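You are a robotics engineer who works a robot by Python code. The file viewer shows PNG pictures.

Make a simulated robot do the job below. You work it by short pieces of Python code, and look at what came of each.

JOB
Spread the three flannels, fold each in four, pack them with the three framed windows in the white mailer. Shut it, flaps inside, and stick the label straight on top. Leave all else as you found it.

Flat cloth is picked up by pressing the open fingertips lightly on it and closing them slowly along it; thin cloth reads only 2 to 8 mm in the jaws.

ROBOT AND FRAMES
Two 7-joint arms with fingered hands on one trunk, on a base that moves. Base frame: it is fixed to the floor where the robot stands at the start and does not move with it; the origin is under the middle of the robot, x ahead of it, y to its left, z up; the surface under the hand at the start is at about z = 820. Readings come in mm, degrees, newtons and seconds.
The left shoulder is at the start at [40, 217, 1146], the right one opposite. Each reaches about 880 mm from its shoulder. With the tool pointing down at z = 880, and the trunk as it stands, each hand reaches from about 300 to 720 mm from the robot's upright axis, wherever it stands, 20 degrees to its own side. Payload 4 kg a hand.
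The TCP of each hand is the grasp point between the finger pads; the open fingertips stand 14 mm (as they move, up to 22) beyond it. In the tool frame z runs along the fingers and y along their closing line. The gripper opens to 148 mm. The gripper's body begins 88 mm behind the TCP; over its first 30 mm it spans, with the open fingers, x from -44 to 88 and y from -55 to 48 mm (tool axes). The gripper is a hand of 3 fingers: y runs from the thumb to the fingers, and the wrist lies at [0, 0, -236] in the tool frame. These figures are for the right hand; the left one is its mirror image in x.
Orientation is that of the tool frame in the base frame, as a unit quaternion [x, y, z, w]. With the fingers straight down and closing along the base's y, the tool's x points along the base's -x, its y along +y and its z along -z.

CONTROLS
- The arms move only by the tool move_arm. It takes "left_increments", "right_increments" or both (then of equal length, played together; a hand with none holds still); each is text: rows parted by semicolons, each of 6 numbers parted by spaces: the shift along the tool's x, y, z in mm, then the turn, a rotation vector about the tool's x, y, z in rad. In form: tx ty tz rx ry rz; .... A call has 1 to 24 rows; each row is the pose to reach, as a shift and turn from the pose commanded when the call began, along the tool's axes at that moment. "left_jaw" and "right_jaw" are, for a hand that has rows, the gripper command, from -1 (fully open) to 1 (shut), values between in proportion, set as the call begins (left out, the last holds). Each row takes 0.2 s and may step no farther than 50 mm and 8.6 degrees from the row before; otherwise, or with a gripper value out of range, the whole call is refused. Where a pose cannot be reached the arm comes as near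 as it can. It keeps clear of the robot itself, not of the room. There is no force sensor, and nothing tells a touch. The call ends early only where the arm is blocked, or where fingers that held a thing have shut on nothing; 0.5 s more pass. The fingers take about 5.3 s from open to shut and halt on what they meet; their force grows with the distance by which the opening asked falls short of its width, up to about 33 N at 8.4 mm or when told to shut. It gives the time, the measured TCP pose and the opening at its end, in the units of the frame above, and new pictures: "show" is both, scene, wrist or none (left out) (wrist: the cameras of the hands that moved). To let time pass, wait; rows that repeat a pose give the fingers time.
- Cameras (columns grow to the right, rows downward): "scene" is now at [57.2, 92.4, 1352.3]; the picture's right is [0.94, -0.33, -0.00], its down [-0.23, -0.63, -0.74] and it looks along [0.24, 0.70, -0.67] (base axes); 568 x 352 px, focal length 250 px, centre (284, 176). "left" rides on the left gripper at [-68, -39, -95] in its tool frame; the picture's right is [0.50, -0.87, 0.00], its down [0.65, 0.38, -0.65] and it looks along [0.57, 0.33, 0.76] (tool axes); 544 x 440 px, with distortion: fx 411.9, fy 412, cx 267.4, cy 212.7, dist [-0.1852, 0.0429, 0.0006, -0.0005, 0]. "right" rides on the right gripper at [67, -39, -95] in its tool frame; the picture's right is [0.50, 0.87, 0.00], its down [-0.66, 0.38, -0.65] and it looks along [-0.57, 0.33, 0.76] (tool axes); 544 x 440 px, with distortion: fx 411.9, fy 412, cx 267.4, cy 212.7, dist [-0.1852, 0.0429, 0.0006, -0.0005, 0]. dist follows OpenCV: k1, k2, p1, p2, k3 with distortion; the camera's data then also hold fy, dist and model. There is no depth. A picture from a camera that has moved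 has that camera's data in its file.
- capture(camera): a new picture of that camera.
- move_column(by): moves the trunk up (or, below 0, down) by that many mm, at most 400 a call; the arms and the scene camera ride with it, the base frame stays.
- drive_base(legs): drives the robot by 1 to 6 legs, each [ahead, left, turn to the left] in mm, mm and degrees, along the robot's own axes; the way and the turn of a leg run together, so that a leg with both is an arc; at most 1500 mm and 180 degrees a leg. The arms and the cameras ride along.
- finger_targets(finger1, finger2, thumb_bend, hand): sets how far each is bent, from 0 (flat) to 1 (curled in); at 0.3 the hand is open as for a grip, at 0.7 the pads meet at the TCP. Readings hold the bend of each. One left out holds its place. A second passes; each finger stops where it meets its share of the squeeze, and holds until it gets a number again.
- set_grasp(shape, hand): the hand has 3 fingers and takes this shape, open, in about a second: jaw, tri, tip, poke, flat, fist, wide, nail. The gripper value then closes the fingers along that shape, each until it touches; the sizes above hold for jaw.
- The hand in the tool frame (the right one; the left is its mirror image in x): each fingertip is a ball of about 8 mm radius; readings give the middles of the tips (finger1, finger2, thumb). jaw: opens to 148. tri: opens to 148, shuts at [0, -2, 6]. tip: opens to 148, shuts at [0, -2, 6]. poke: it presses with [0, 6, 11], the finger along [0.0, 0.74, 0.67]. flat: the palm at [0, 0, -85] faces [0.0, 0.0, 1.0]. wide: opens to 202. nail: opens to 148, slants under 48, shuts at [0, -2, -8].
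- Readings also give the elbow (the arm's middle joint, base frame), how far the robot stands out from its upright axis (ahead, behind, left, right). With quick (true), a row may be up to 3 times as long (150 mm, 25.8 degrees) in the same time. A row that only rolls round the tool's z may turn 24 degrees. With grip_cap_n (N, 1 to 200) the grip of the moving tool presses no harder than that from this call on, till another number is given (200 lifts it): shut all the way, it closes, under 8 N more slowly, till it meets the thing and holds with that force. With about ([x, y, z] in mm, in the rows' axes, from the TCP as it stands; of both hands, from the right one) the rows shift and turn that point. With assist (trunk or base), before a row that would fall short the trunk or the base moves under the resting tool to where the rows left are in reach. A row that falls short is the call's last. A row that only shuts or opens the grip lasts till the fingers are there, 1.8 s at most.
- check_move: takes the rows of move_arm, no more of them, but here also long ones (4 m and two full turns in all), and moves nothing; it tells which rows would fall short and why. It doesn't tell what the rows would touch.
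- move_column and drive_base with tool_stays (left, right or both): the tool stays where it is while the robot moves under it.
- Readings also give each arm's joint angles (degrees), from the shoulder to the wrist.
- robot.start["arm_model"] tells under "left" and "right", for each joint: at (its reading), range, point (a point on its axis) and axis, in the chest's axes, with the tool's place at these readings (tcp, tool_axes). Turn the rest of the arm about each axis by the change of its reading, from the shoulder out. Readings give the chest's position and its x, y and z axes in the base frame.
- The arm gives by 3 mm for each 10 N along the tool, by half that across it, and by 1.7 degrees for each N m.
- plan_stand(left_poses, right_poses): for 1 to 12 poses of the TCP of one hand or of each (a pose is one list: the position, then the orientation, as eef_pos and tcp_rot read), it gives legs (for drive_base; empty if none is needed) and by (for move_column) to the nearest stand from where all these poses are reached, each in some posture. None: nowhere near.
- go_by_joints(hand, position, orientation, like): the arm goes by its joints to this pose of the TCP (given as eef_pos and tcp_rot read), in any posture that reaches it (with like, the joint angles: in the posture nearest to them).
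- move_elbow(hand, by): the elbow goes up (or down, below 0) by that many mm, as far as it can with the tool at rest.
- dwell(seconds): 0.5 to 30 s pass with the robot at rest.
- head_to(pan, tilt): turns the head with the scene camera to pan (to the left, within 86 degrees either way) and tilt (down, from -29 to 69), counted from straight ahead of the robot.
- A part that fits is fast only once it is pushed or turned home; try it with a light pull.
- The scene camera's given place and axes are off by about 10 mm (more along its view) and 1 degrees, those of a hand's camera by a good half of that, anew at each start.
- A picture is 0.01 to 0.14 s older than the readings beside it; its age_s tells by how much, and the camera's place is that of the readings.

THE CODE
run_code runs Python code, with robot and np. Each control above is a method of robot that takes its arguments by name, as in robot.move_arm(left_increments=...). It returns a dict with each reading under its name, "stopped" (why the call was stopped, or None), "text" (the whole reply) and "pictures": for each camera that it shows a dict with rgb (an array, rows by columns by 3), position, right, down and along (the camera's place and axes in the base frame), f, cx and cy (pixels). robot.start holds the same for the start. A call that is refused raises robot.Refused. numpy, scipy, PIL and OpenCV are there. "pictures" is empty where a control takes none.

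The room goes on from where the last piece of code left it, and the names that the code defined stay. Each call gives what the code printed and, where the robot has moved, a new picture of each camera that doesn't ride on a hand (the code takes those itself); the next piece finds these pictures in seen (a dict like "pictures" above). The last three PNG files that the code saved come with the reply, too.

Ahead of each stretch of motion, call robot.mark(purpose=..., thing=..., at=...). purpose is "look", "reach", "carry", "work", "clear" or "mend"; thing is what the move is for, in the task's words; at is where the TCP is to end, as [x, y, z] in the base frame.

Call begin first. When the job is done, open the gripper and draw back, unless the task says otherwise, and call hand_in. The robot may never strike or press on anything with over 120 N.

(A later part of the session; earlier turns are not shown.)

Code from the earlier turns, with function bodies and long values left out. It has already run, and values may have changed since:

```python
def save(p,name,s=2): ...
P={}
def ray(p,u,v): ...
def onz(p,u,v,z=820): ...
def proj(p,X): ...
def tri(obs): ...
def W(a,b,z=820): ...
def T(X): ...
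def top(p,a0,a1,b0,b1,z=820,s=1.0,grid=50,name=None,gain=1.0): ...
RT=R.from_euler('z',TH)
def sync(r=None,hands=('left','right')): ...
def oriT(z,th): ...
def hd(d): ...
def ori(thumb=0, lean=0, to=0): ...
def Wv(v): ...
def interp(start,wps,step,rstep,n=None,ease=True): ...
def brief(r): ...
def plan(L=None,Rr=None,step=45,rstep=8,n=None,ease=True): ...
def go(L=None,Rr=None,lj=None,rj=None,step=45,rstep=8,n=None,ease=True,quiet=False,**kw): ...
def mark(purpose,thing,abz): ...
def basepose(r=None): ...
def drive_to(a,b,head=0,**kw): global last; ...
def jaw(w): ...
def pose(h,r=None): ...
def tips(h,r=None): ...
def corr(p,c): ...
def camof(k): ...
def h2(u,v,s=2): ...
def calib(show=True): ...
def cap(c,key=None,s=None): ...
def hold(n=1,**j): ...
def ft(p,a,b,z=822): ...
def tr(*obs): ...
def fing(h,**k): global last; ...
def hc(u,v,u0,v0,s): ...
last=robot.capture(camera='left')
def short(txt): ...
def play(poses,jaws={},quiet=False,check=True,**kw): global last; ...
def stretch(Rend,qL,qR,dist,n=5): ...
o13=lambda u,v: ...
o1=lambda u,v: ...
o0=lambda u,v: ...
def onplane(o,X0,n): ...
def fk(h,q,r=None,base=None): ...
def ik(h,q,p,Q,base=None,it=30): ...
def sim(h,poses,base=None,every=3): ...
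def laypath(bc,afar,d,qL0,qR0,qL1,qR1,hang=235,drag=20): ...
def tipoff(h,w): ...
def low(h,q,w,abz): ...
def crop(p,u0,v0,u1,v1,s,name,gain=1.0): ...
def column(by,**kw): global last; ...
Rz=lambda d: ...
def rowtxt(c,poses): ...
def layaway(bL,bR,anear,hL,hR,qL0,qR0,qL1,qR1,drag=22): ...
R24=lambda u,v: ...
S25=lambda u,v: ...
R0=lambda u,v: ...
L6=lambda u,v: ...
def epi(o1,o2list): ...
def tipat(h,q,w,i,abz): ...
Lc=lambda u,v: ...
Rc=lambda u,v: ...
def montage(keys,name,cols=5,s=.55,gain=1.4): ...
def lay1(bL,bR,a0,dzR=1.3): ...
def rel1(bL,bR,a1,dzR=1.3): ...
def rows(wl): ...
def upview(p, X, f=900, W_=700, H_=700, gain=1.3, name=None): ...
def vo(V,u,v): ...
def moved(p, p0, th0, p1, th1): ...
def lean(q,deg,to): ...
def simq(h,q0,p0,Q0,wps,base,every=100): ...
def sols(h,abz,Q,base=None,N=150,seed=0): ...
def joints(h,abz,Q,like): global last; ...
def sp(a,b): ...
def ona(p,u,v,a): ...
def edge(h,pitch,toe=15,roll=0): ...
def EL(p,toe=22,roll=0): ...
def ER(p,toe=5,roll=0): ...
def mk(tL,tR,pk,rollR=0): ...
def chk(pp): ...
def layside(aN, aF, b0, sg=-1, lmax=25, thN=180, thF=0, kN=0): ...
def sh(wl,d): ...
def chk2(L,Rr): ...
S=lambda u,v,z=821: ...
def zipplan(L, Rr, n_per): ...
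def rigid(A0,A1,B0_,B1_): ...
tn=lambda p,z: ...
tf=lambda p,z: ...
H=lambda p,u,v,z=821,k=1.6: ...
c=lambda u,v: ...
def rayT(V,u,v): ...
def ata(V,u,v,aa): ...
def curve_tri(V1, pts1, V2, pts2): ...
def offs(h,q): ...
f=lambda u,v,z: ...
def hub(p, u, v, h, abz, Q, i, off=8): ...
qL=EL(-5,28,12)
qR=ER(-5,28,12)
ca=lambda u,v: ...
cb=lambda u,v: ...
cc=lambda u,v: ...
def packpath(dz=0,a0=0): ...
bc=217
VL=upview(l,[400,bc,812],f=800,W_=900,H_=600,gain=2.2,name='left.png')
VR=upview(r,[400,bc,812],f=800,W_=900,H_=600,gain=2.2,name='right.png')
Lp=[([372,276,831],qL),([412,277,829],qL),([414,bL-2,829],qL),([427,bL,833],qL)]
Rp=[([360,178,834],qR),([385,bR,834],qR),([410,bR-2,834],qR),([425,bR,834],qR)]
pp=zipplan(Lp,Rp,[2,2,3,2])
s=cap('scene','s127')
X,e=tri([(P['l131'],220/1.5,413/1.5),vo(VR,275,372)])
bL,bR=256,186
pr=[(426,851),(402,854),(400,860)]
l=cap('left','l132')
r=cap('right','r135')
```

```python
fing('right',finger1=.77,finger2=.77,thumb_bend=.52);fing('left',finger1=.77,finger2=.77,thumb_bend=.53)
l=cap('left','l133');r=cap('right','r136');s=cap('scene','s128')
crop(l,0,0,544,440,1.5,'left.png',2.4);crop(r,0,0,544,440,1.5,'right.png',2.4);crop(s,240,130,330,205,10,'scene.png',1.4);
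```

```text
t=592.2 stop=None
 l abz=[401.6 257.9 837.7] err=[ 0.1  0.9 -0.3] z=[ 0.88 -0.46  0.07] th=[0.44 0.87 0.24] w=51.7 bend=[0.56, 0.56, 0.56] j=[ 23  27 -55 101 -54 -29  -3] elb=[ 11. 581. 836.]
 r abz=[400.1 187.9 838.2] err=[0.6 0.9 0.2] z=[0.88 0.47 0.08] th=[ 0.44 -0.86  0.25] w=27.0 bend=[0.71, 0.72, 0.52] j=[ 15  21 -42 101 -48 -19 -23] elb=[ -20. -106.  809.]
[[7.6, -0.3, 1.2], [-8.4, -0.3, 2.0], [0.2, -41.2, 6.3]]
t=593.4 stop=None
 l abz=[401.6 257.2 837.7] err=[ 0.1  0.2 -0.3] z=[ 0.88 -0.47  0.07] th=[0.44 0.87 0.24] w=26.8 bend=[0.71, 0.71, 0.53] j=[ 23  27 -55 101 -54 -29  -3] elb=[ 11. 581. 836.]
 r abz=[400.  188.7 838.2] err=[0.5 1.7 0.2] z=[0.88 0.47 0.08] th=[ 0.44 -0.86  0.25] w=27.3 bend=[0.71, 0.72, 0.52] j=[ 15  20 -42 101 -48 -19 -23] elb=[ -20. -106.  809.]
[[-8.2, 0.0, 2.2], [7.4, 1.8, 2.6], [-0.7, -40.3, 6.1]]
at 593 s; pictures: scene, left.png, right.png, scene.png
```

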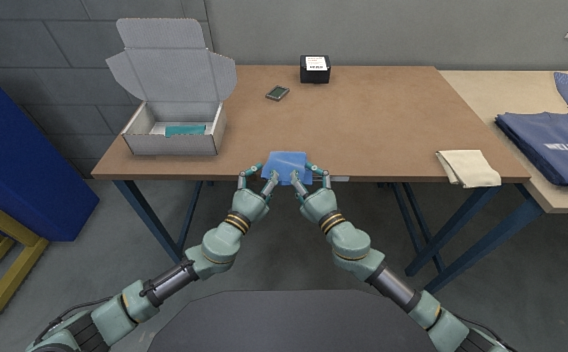

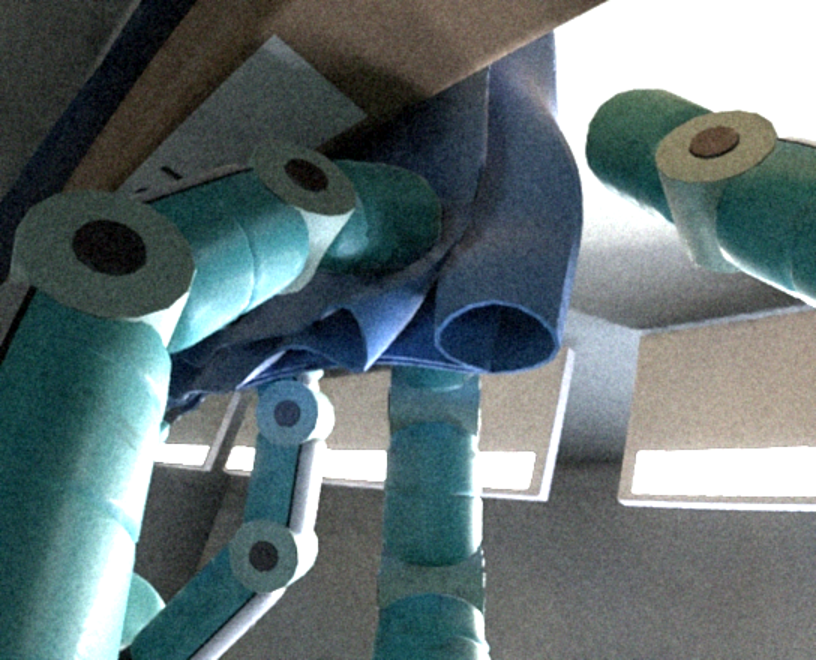

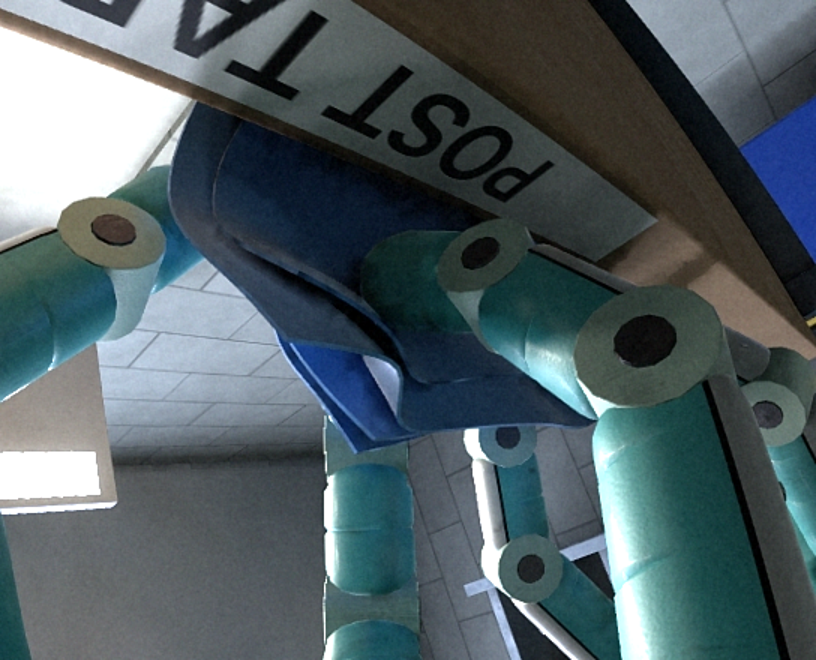

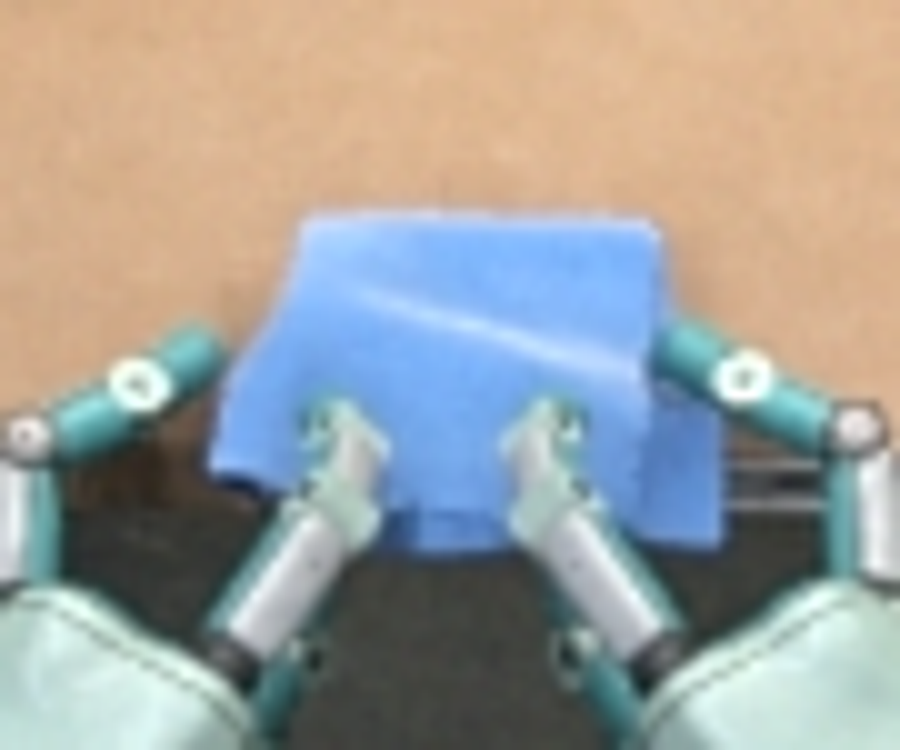

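```python
bL,bR=257,187
mark('carry','blue flannel',[565,545,1030])
go([([405,bL,880],EL(10,25,7),22),([412,bL,940],EL(24,21,2),32),([412,bL,1030],EL(36,18),35)],
   [([403,bR,880],ER(10,25,7),22),([410,bR,940],ER(24,21,2),32),([410,bR,1030],ER(36,18),35)])
drive_to(-15,basepose()[0][1]+545-222)
s=cap('scene','s129');crop(s,200,80,370,210,6,'scene.png',1.3);l=cap('left','l134');r=cap('right','r137')
crop(l,0,0,544,440,1.5,'left.png',1.6);crop(r,0,0,544,440,1.5,'right.png',1.6);
```

```text
t=595.6 stop=None
 l abz=[ 412.   256.9 1030.1] err=[ 0.  -0.1  0.1] z=[ 0.77 -0.31 -0.56] th=[ 0.25  0.95 -0.18] w=26.3 bend=[0.71, 0.71, 0.53] j=[  63   22  -50  121   70 -114    7] elb=[ 184.  552. 1002.]
 r abz=[ 410.1  188.3 1031.2] err=[0.1 1.3 1.2] z=[ 0.77  0.31 -0.56] th=[ 0.25 -0.95 -0.19] w=27.8 bend=[0.71, 0.72, 0.52] j=[  57   15  -40  121   70 -123    2] elb=[178. -72. 963.]
t=598.5 stop=None
 l abz=[ 571.1  570.7 1029.1] err=[0. 0. 0.] z=[ 0.77 -0.31 -0.56] th=[ 0.25  0.95 -0.18] w=26.3 bend=[0.71, 0.71, 0.53] j=[  63   22  -50  121   70 -114    7] elb=[ 343.  866. 1001.]
 r abz=[ 569.2  502.2 1030.2] err=[0. 0. 0.] z=[ 0.77  0.31 -0.56] th=[ 0.25 -0.95 -0.18] w=27.8 bend=[0.71, 0.72, 0.52] j=[  57   15  -40  121   70 -123    2] elb=[334. 241. 962.]
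(array([-15.58773421, 533.47115437]), 0.0) [620.0, 280.0, 410.0, 360.0]
at 599 s; pictures: scene, scene.png, left.png, right.png
```

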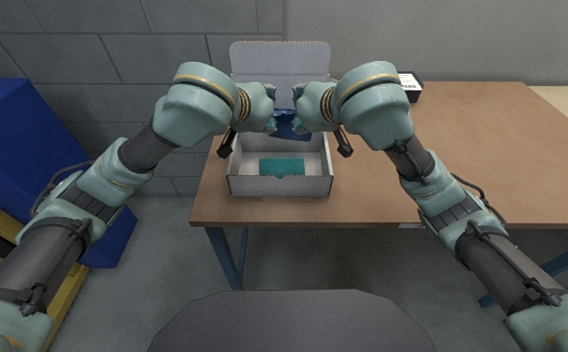

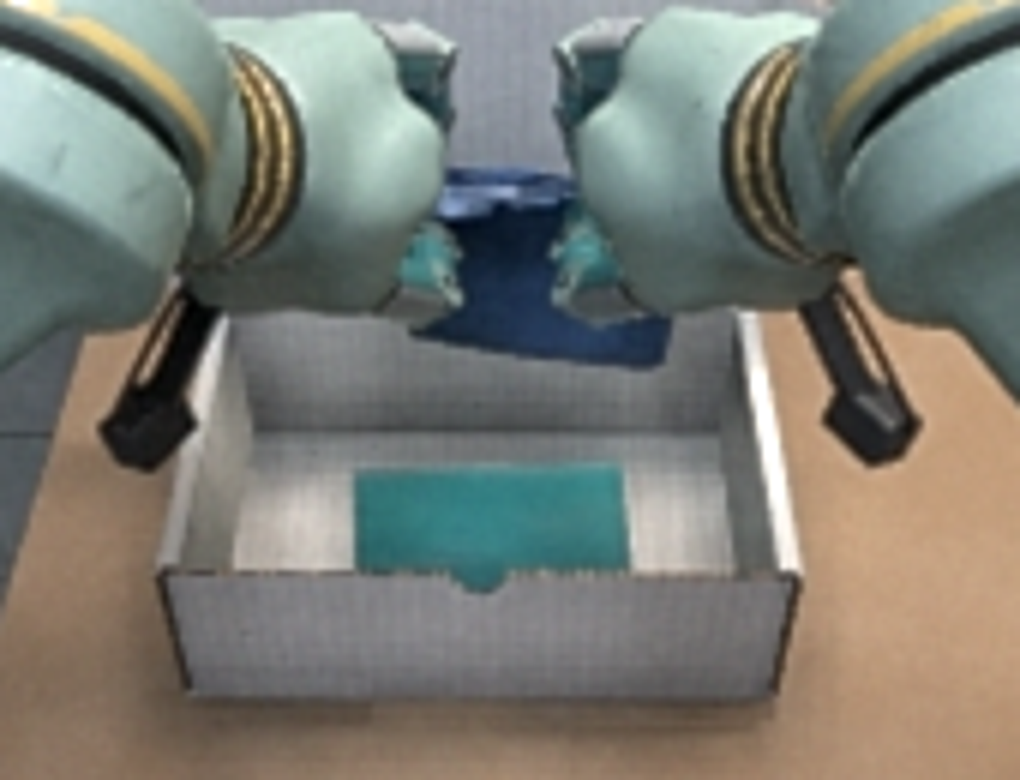

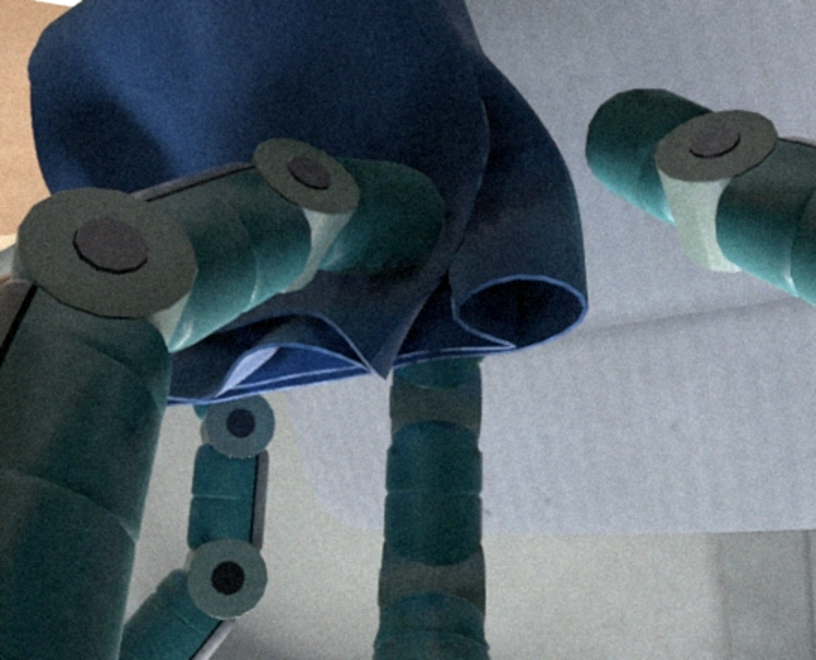

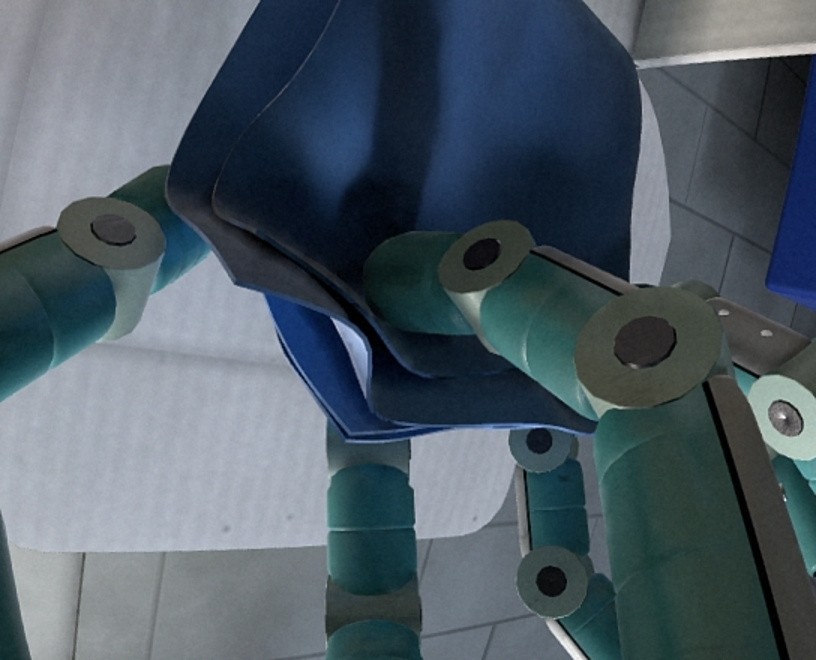

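```python
bL,bR=580.5,510.5
def packpath2(dz,aT,aE):
    prof=[(aT-28,1000,42,17,32),(aT-4,955+dz,50,15,28),(aT,926+dz,56,13,16),(aT-17,901+dz,67,12,18),(aE+32,878+dz,80,11,18),(aE,859+dz,90,10.5,14)]
    return ([([a+1,bL,z],EL(p,t),v) for a,z,p,t,v in prof],[([a-1,bR,z],ER(p,t),v) for a,z,p,t,v in prof])
L,Rr=packpath2(4,636,562)
mark('carry','blue flannel',[562,545,863])
go(L,Rr)
s=cap('scene','s130');crop(s,200,80,370,210,6,'scene.png',1.3);l=cap('left','l135');r=cap('right','r138')
crop(l,0,0,544,440,1.5,'left.png',1.5);crop(r,0,0,544,440,1.5,'right.png',1.5);
```

```text
t=601.8 stop=None
 l abz=[563.1 579.2 863.2] err=[ 0.1 -1.3  0.2] z=[ 0.   -0.18 -0.98] th=[-0.    0.98 -0.18] w=26.3 bend=[0.71, 0.71, 0.53] j=[  69   14  -58   75  112 -124    6] elb=[ 367.  813. 1024.]
 r abz=[561.  510.7 862.9] err=[ 0.   0.2 -0.1] z=[-0.    0.18 -0.98] th=[ 0.   -0.98 -0.18] w=28.1 bend=[0.71, 0.71, 0.52] j=[  65    8  -48   73  109 -135   10] elb=[ 362.  292. 1001.]
at 602 s; pictures: scene, scene.png, left.png, right.png
```

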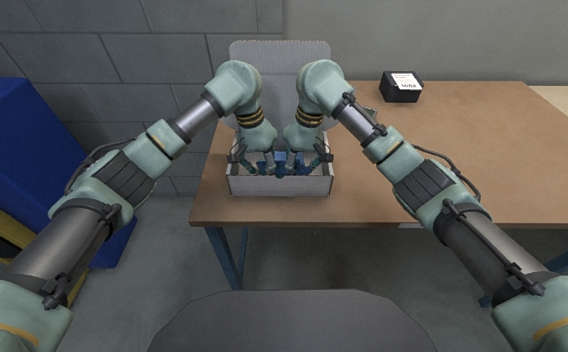

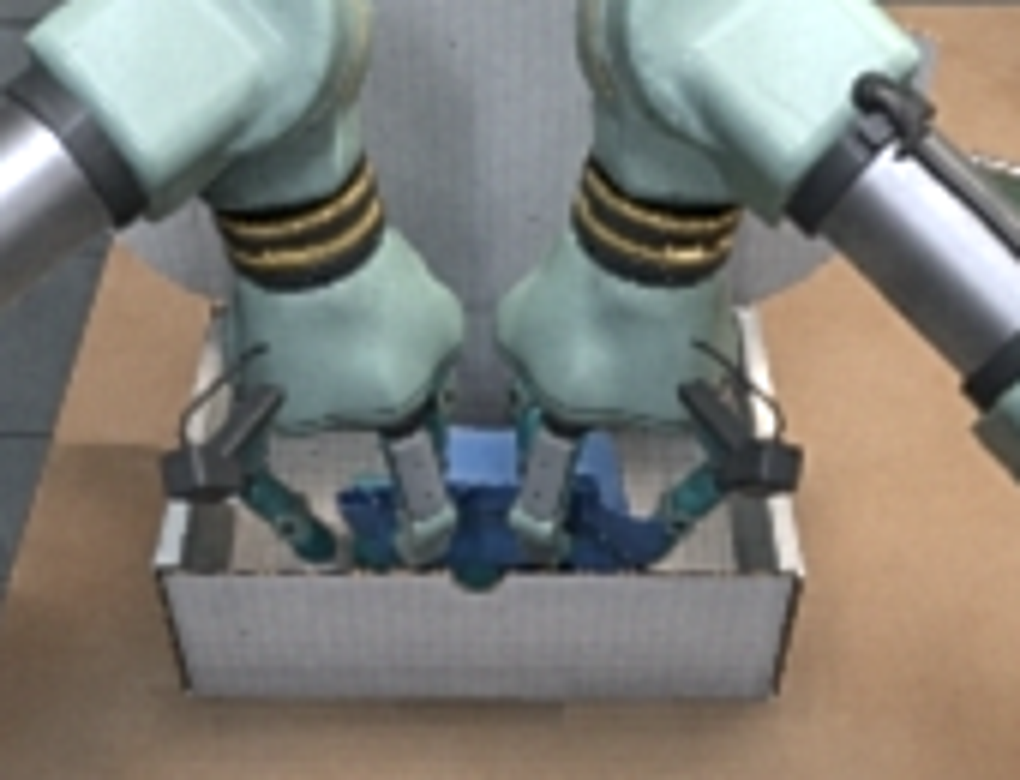

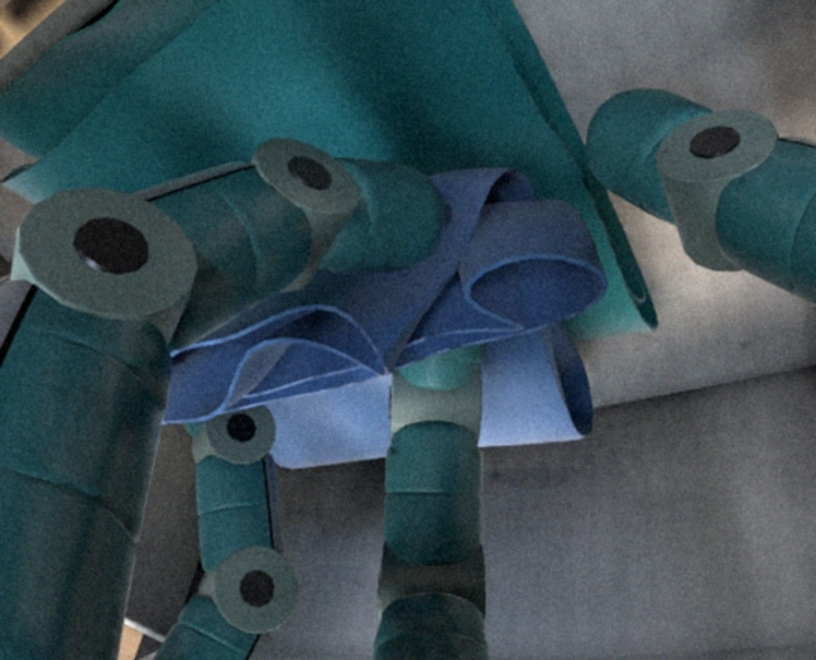

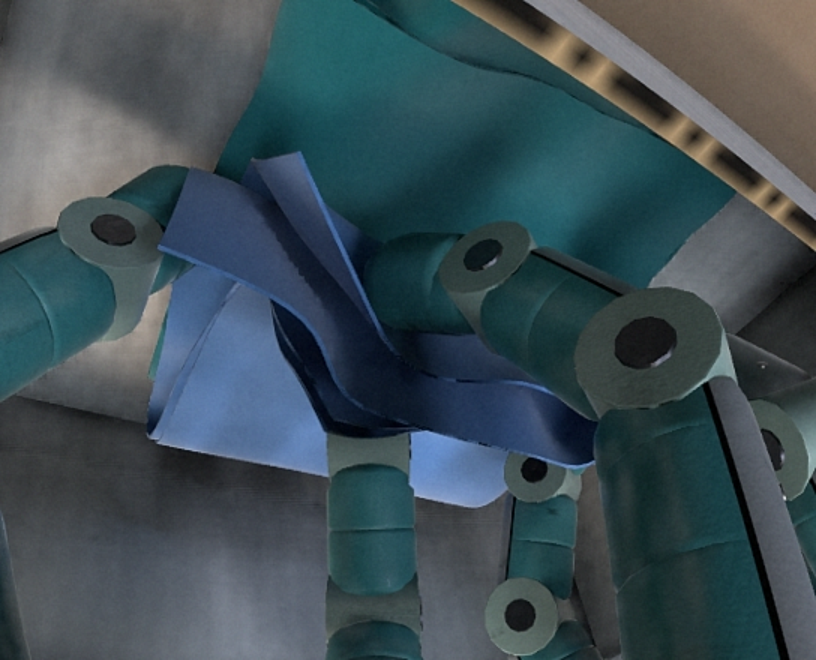

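```python
go([([558,bL,859],EL(88,10.5),6)],[([556,bR,859],ER(88,10.5),6)],quiet=True)
mark('clear','blue flannel',[505,545,1000])
fing('right',finger1=.69,finger2=.64);fing('left',finger1=.69,finger2=.64)
go([([555,bL,871],EL(88,10.5),10),([545,bL,889],EL(87,10.5),12),([529,bL,916],EL(80,12),20),([505,bL+14,1000],EL(50,18),40)],
   [([553,bR,871],ER(88,10.5),10),([543,bR,889],ER(87,10.5),12),([527,bR,916],ER(80,12),20),([503,bR-14,1000],ER(50,18),40)])
s=cap('scene','s131');crop(s,200,80,370,210,6,'scene.png',1.3);
```

```text
t=603.8 stop=None
 l abz=[557.6 580.3 859.6] err=[-0.4 -0.2  0.6] z=[ 0.04 -0.18 -0.98] th=[ 0.    0.98 -0.18] w=25.2 bend=[0.72, 0.71, 0.53] j=[  68   15  -58   79  110 -124    7] elb=[ 362.  821. 1018.]
 r abz=[555.9 509.7 859.6] err=[-0.1 -0.8  0.6] z=[ 0.03  0.18 -0.98] th=[ 0.   -0.98 -0.18] w=32.0 bend=[0.69, 0.64, 0.52] j=[  63    9  -48   78  107 -134   12] elb=[357. 285. 991.]
[[9.1, 4.8, 6.2], [-16.1, 9.3, 5.6], [0.2, -41.2, 6.3]]
t=604.7 stop=None
 l abz=[557.5 580.1 859.7] err=[-0.5 -0.4  0.7] z=[ 0.04 -0.18 -0.98] th=[ 0.01  0.98 -0.18] w=30.2 bend=[0.69, 0.64, 0.53] j=[  68   15  -58   79  110 -124    7] elb=[ 363.  820. 1018.]
 r abz=[555.8 510.1 859.6] err=[-0.2 -0.4  0.6] z=[ 0.03  0.18 -0.98] th=[ 0.   -0.98 -0.18] w=31.7 bend=[0.69, 0.64, 0.52] j=[  63    9  -48   78  107 -134   12] elb=[357. 285. 991.]
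[[-8.6, 4.2, 6.3], [16.0, 8.9, 6.1], [-0.7, -40.3, 6.1]]
t=607.3 stop=None
 l abz=[ 504.7  594.  1000.6] err=[-0.3 -0.5  0.6] z=[ 0.61 -0.3  -0.73] th=[ 0.2   0.95 -0.23] w=30.2 bend=[0.69, 0.64, 0.53] j=[  68   29  -54  128   92 -122   24] elb=[ 338.  904. 1031.]
 r abz=[ 503.1  495.1 1000.6] err=[ 0.1 -1.4  0.6] z=[ 0.61  0.31 -0.73] th=[ 0.2  -0.95 -0.24] w=31.7 bend=[0.69, 0.64, 0.52] j=[  61   20  -45  127   95 -136   28] elb=[341. 212. 990.]
at 607 s; pictures: scene, scene.png
```

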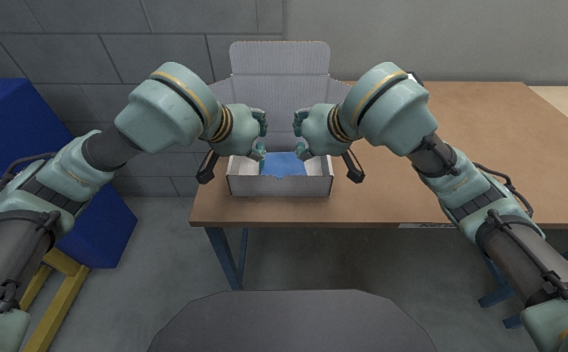

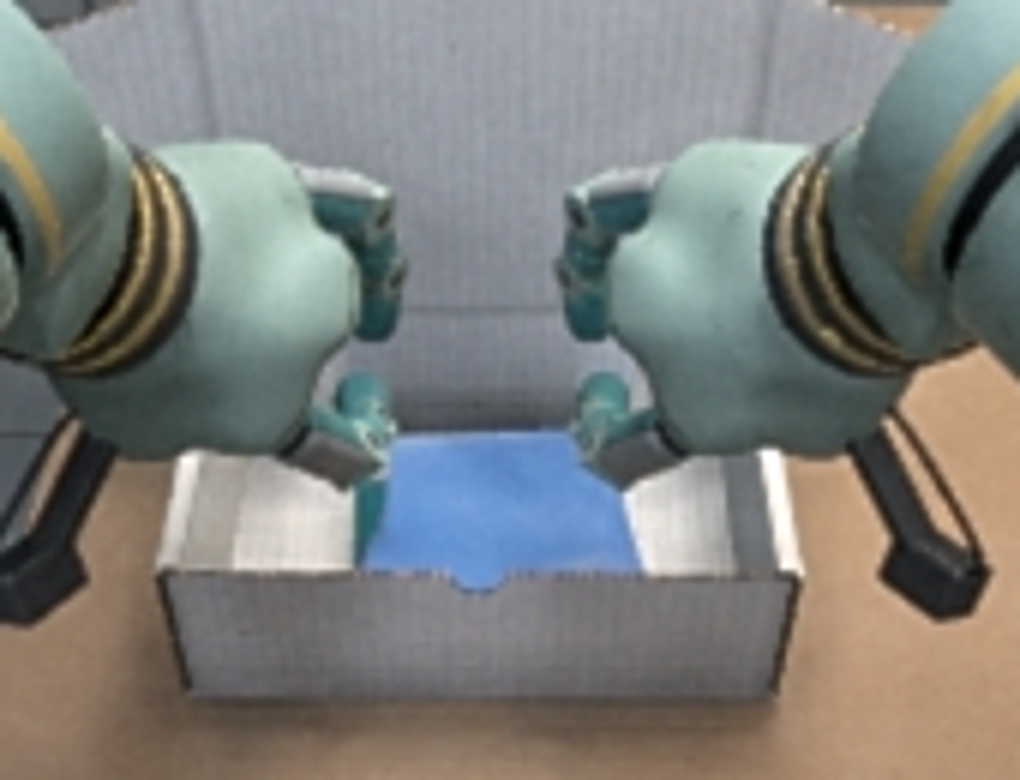

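```python
bc=-306
mark('reach','cream flannel',[340,bc,835])
drive_to(-178,basepose()[0][1]+bc-544.5)
go([([330,bc+46,900],EL(18,25,6)),([338,bc+42,835],qL,25)],[([329,bc-46,900],ER(18,25,6)),([336,bc-42,835],qR,25)],lj=jaw(54),rj=jaw(54))
fing('left',finger1=.38);fing('right',finger1=.38)
s=cap('scene','s132');l=cap('left','l136');r=cap('right','r139')
top(s,320,550,-420,-190,z=822,s=3.5,name='top.png',gain=1.1)
VL=upview(l,[390,bc,812],f=800,W_=900,H_=600,gain=1.8,name='left.png');VR=upview(r,[390,bc,812],f=800,W_=900,H_=600,gain=1.8,name='right.png');
```

```text
t=612.1 stop=None
 l abz=[ 341.2 -260.9 1000.2] err=[0. 0. 0.] z=[ 0.61 -0.31 -0.73] th=[ 0.2   0.95 -0.24] w=30.2 bend=[0.69, 0.64, 0.53] j=[  67   29  -54  128   91 -122   24] elb=[ 174.   49. 1029.]
 r abz=[ 339.3 -359.2 1000.3] err=[0. 0. 0.] z=[ 0.61  0.31 -0.73] th=[ 0.2  -0.95 -0.24] w=31.7 bend=[0.69, 0.64, 0.52] j=[  61   20  -45  127   95 -136   28] elb=[ 176. -643.  989.]
(array([-182.0318123 , -323.07254497]), -0.09999999999999787) [550.0, 280.0, 450.0, 390.0]
t=614.4 stop=None
 l abz=[ 337.  -265.   834.6] err=[-1.  -1.  -0.4] z=[ 0.88 -0.47  0.07] th=[0.44 0.86 0.25] w=53.8 bend=[0.56, 0.55, 0.56] j=[ 15  32 -54 111 -56 -32  -3] elb=[-40.  69. 833.]
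 r abz=[ 335.3 -348.6  834.3] err=[-0.7 -0.6 -0.7] z=[0.88 0.47 0.08] th=[ 0.44 -0.86  0.25] w=54.6 bend=[0.55, 0.55, 0.55] j=[ 10  24 -47 110 -52 -26 -17] elb=[ -61. -667.  807.]
t=615.2 stop=None
 l abz=[ 337.2 -265.1  835.3] err=[-0.8 -1.1  0.3] z=[ 0.88 -0.47  0.07] th=[0.44 0.86 0.25] w=74.4 bend=[0.38, 0.55, 0.56] j=[ 15  32 -54 111 -56 -33  -3] elb=[-40.  69. 833.]
 r abz=[ 335.9 -348.7  835.1] err=[-0.1 -0.7  0.1] z=[0.88 0.47 0.08] th=[ 0.44 -0.87  0.25] w=54.6 bend=[0.55, 0.55, 0.55] j=[ 10  24 -47 110 -52 -26 -17] elb=[ -61. -667.  807.]
[[-58.1, 32.7, 6.2], [30.0, 18.3, 6.4], [-0.3, -35.4, 6.1]]
t=616.1 stop=None
 l abz=[ 337.1 -265.   835.2] err=[-0.9 -1.   0.2] z=[ 0.88 -0.47  0.07] th=[0.44 0.86 0.25] w=74.6 bend=[0.38, 0.55, 0.56] j=[ 15  32 -54 111 -56 -33  -3] elb=[-40.  69. 833.]
 r abz=[ 335.9 -348.7  835.1] err=[-0.1 -0.7  0.1] z=[0.88 0.47 0.08] th=[ 0.44 -0.86  0.25] w=74.4 bend=[0.38, 0.55, 0.55] j=[ 10  24 -47 110 -52 -26 -17] elb=[ -60. -667.  807.]
[[57.7, 32.6, 6.3], [-29.9, 17.4, 5.9], [0.2, -35.3, 6.1]]
at 616 s; pictures: scene, top.png, left.png, right.png
```

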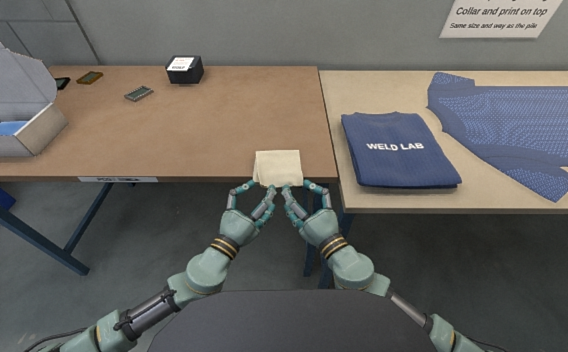

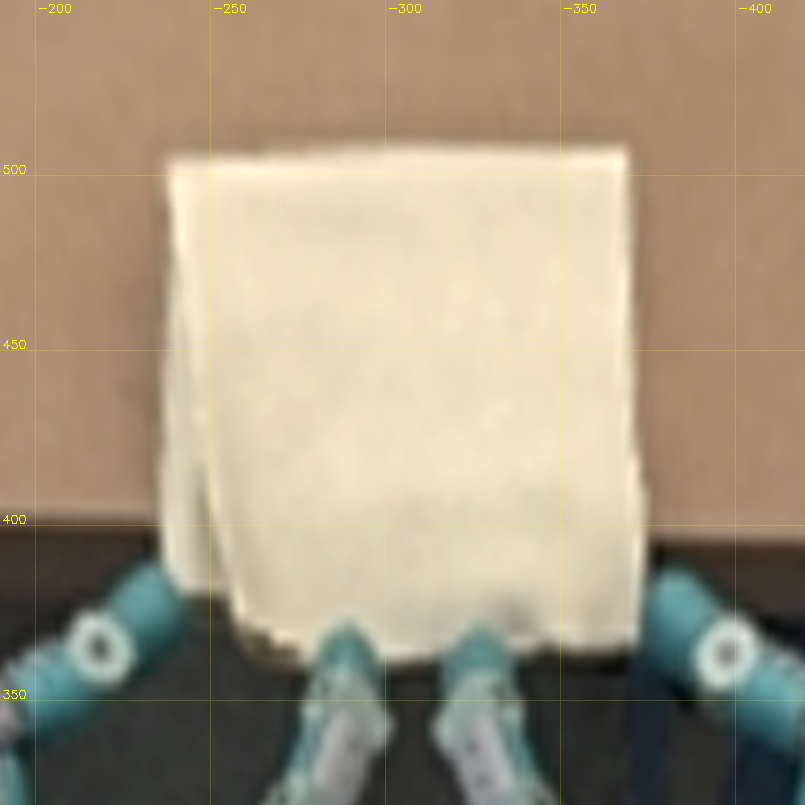

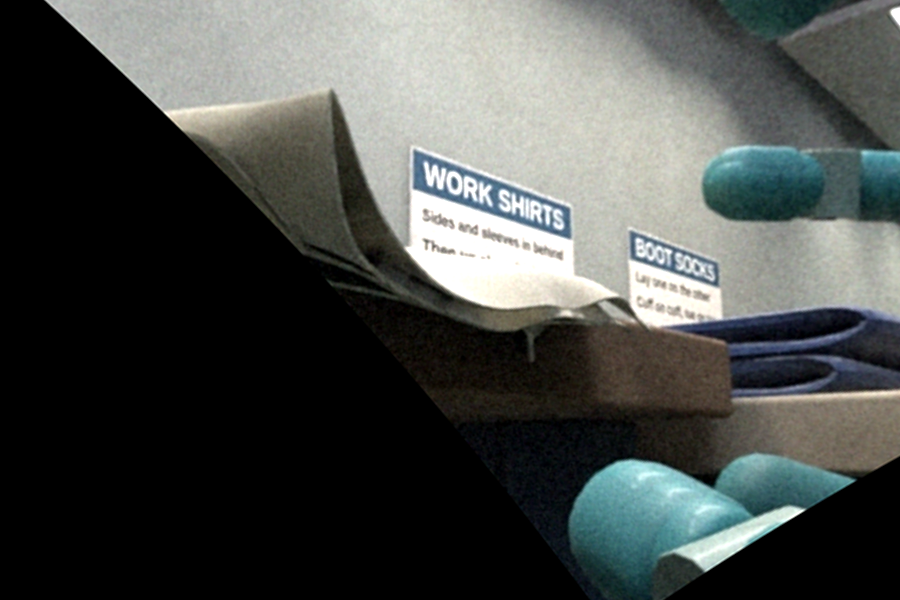

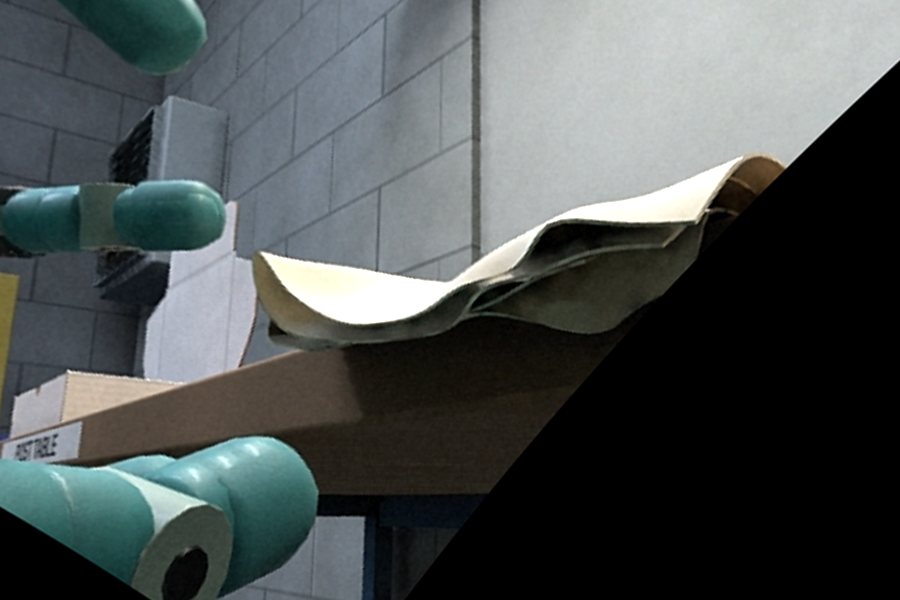

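```python
bL,bR=-267,-342
pr=[(362,835),(390,838),(390.5,850)]
play(zipplan([([a+1,bL,z],qL) for a,z in pr],[([a,bR,z],qR) for a,z in pr],[1,2,1]),quiet=True)
qL2=EL(10,28,12);qR2=ER(10,28,12)
def off1(h,q,r): 
    s_=1 if h=='right' else -1; return (RT.inv()*q).apply([s_*r*.866,r*.5,6])
print(off1('left',qL2,34.5).round(1),off1('left',qL2,8).round(1))
go([([397.5,bL,841],qL2)],[([396.5,bR,841],qR2)],lj=jaw(52),rj=jaw(52),n=11,ease=False)
l=cap('left','l137');r=cap('right','r140')
crop(l,0,0,544,440,1.5,'left.png',2);crop(r,0,0,544,440,1.5,'right.png',2)
for h in ('left','right'): print([T(t).round() for t in tips(h)])
```

```text
[ -5.4 -12.2 -32.4] [ 2.8 -5.  -8.2]
t=620.3 stop=None
 l abz=[ 397.  -267.8  840.8] err=[-0.5 -0.8 -0.2] z=[ 0.87 -0.47 -0.15] th=[0.49 0.87 0.12] w=52.3 bend=[0.56, 0.56, 0.56] j=[ 33  35 -63 110 -14 -43 -15] elb=[ 43.  81. 882.]
 r abz=[ 395.8 -343.3  841.6] err=[-0.7 -1.3  0.6] z=[ 0.87  0.47 -0.15] th=[ 0.48 -0.87  0.12] w=53.3 bend=[0.56, 0.56, 0.56] j=[ 29  28 -58 109 -11 -43 -25] elb=[  35. -687.  855.]
[array([ 392., -280.,  809.]), array([ 396., -290.,  868.]), array([ 418., -241.,  845.])]
[array([ 390., -331.,  808.]), array([ 395., -320.,  868.]), array([ 417., -370.,  845.])]
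at 620 s; pictures: scene, left.png, right.png
```

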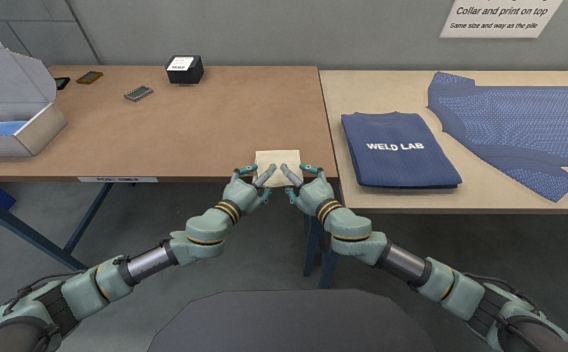

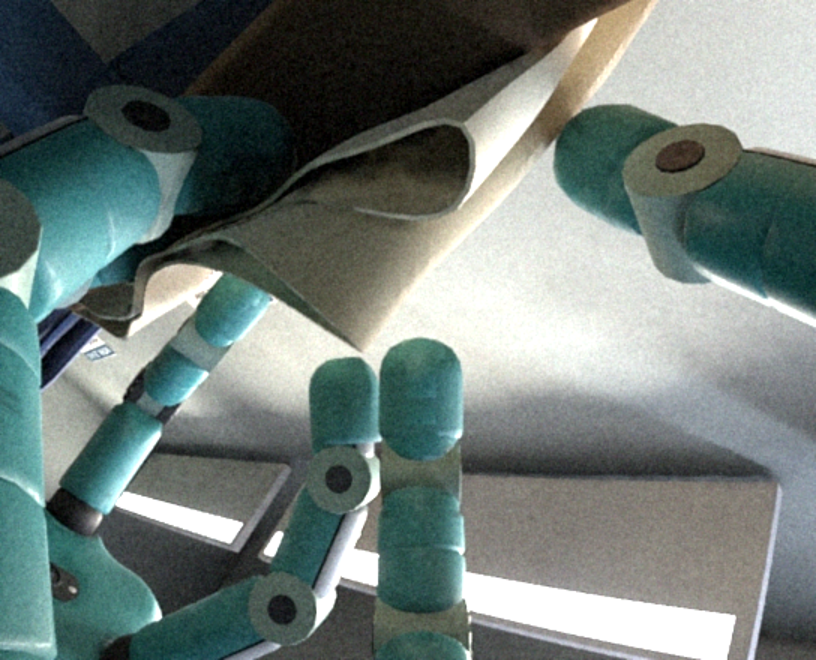

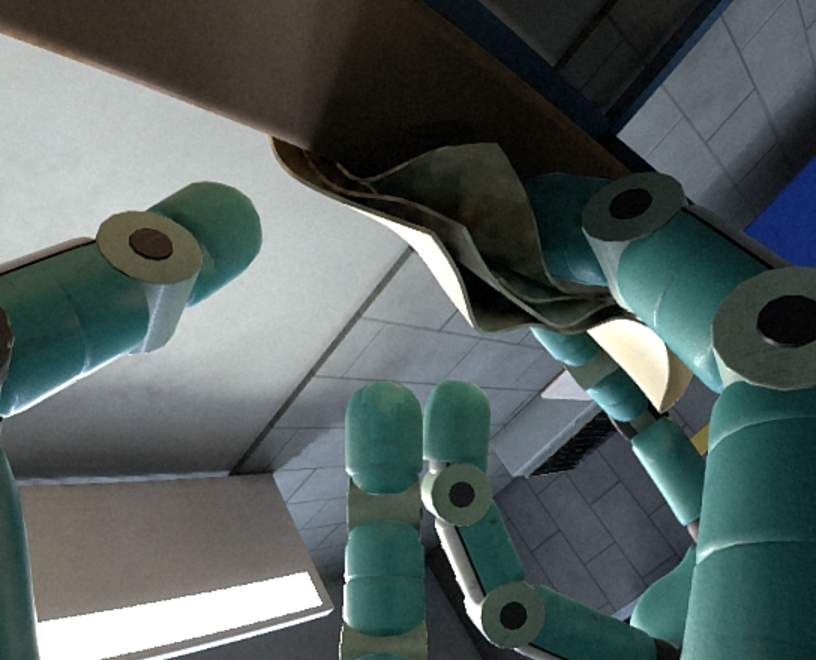

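```python
go([([397.5,bL,845],qL2)],[([396.5,bR,845],qR2)],quiet=True)
fing('right',finger1=.77,finger2=.77,thumb_bend=.54);fing('left',finger1=.77,finger2=.77,thumb_bend=.53)
l=cap('left','l138');r=cap('right','r141');s=cap('scene','s133')
crop(l,0,0,544,440,1.5,'left.png',2);crop(r,0,0,544,440,1.5,'right.png',2);crop(s,235,130,325,205,10,'scene.png',1.1);
```

```text
t=622.1 stop=None
 l abz=[ 397.  -268.4  845.3] err=[-0.5 -1.4  0.3] z=[ 0.87 -0.47 -0.15] th=[0.49 0.87 0.12] w=52.3 bend=[0.56, 0.56, 0.56] j=[ 33  35 -64 111 -13 -44 -15] elb=[ 45.  82. 884.]
 r abz=[ 395.7 -343.1  845.1] err=[-0.8 -1.1  0.1] z=[ 0.87  0.47 -0.15] th=[ 0.49 -0.87  0.12] w=23.9 bend=[0.71, 0.72, 0.53] j=[ 29  28 -58 110 -10 -44 -25] elb=[  36. -687.  856.]
[[8.4, -0.1, 2.0], [-8.1, 0.9, 2.2], [1.0, -38.3, 4.9]]
t=623.1 stop=None
 l abz=[ 396.8 -269.3  845.3] err=[-0.7 -2.3  0.3] z=[ 0.87 -0.47 -0.15] th=[0.49 0.86 0.12] w=26.8 bend=[0.71, 0.71, 0.53] j=[ 33  35 -64 111 -13 -44 -15] elb=[ 45.  81. 884.]
 r abz=[ 395.6 -342.2  845.1] err=[-0.9 -0.2  0.1] z=[ 0.87  0.47 -0.15] th=[ 0.49 -0.86  0.12] w=23.9 bend=[0.71, 0.72, 0.53] j=[ 29  28 -58 110 -10 -44 -25] elb=[  37. -686.  856.]
[[-7.6, 1.0, 1.9], [8.0, 1.4, 2.7], [0.4, -39.0, 6.7]]
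at 623 s; pictures: scene, left.png, right.png, scene.png
```

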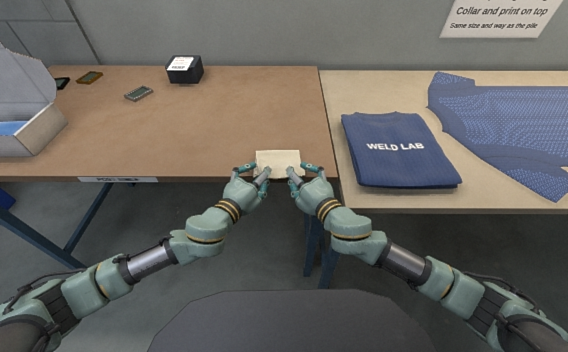

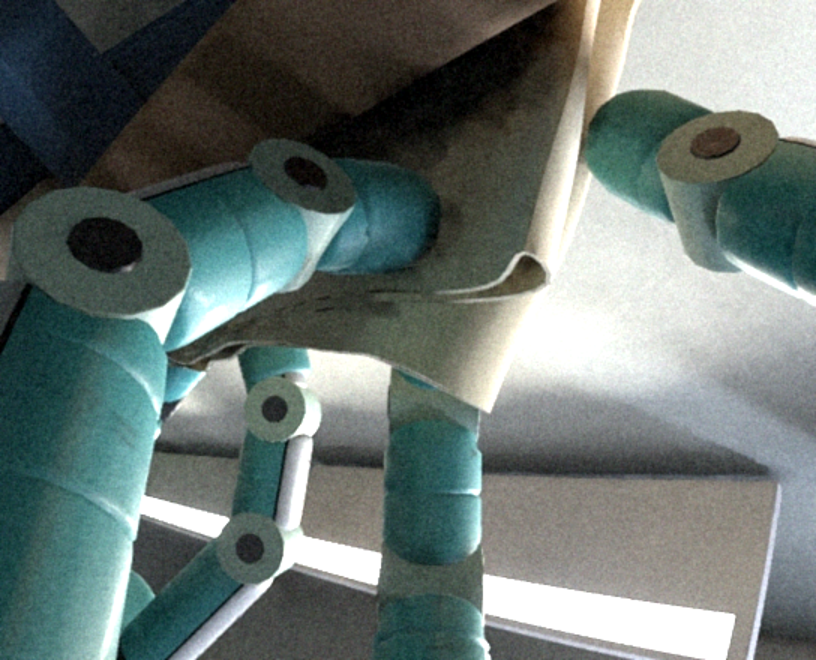

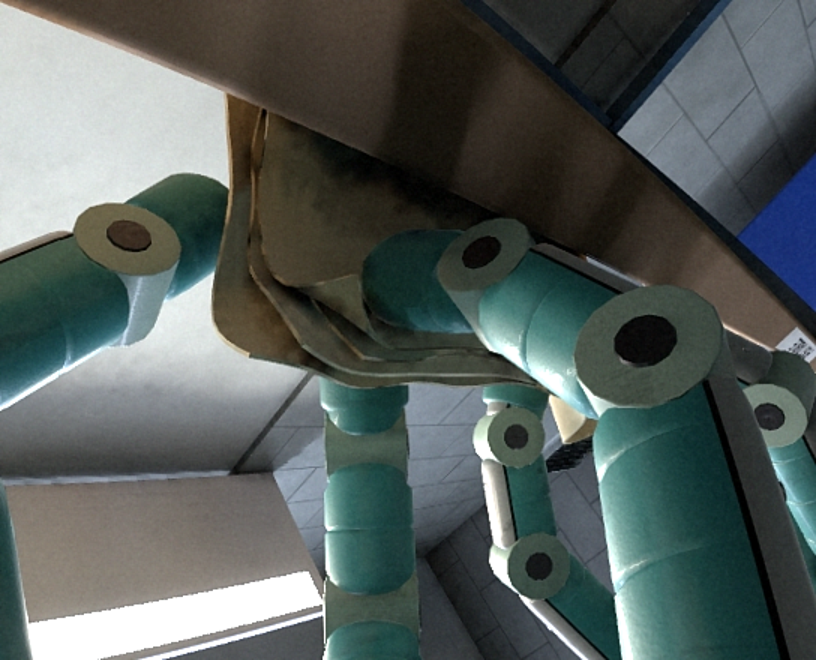

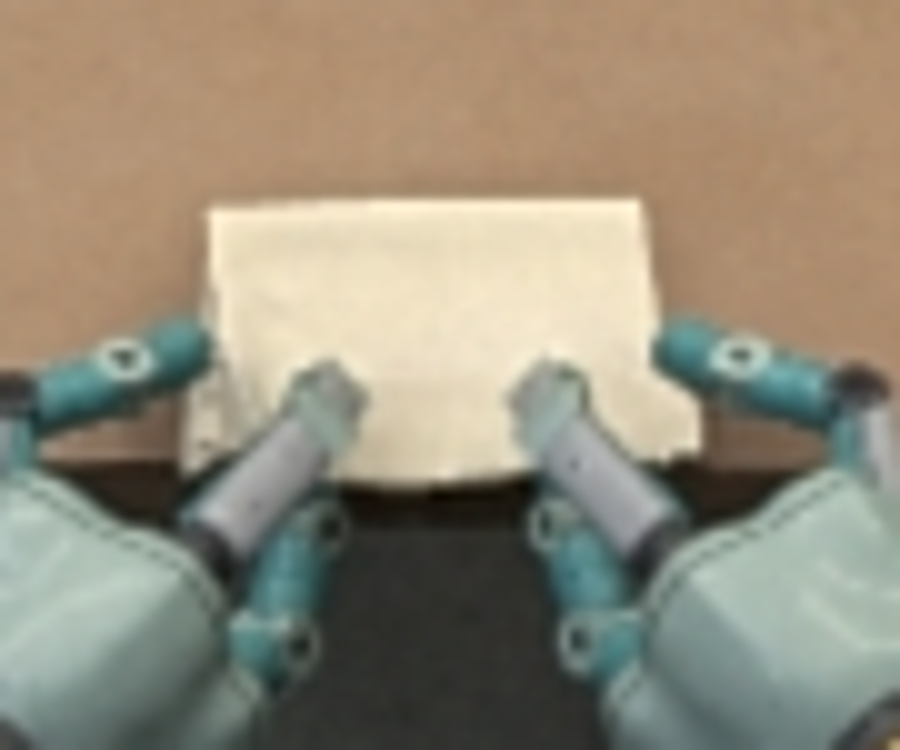

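```python
print(basepose())
brief(last) if False else None
```

```text
(array([-182.0728046 , -323.16375698]), -0.09999999999999787)
at 623 s; pictures: none, as the robot has not moved
```

```python
cap('scene','s134',2); cap('left','l139',1.5); cap('right','r142',1.5)
print(last['text'])
```

```text
time: 623.1
left_eef_pos: [472.3, -83.0, 845.3]
left_tcp_rot: [0.756, -0.075, 0.65, -0.017]
left_gripper_width: 26.8
left_shape: fingers
left_bend: [0.71, 0.71, 0.53]
left_fingertips: [[-7.6, 1.0, 1.9], [8.0, 1.4, 2.7], [0.4, -39.0, 6.7]]
left_joint angles: [33.3, 34.7, -63.5, 111.0, -13.3, -43.5, -15.1]
left_elbow: [8.0, 92.0, 884.0]
right_eef_pos: [501.1, -150.0, 845.1]
right_tcp_rot: [-0.377, 0.658, 0.251, 0.601]
right_gripper_width: 23.9
right_shape: fingers
right_bend: [0.71, 0.72, 0.53]
right_fingertips: [[7.8, -0.3, 1.5], [-8.1, 0.9, 2.2], [1.0, -38.3, 4.9]]
right_joint angles: [29.3, 28.0, -58.1, 109.7, -10.2, -43.9, -24.8]
right_elbow: [315.0, -611.0, 856.0]
trunk travel left (down, up): [-311.0, 195.0]
robot x, y, heading: [-33.6, -369.4, 24.1]
stands out: [610.0, 280.0, 480.0, 440.0]
chest position: [-28.9, -364.8, 1139.3]
chest axes: [[0.913, 0.4079, -0.0037], [-0.4079, 0.913, -0.0002], [0.0033, 0.0017, 1.0]]
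head pan, tilt: [0.0, 48.0]
at 623 s; pictures: scene.png, left.png, right.png
```

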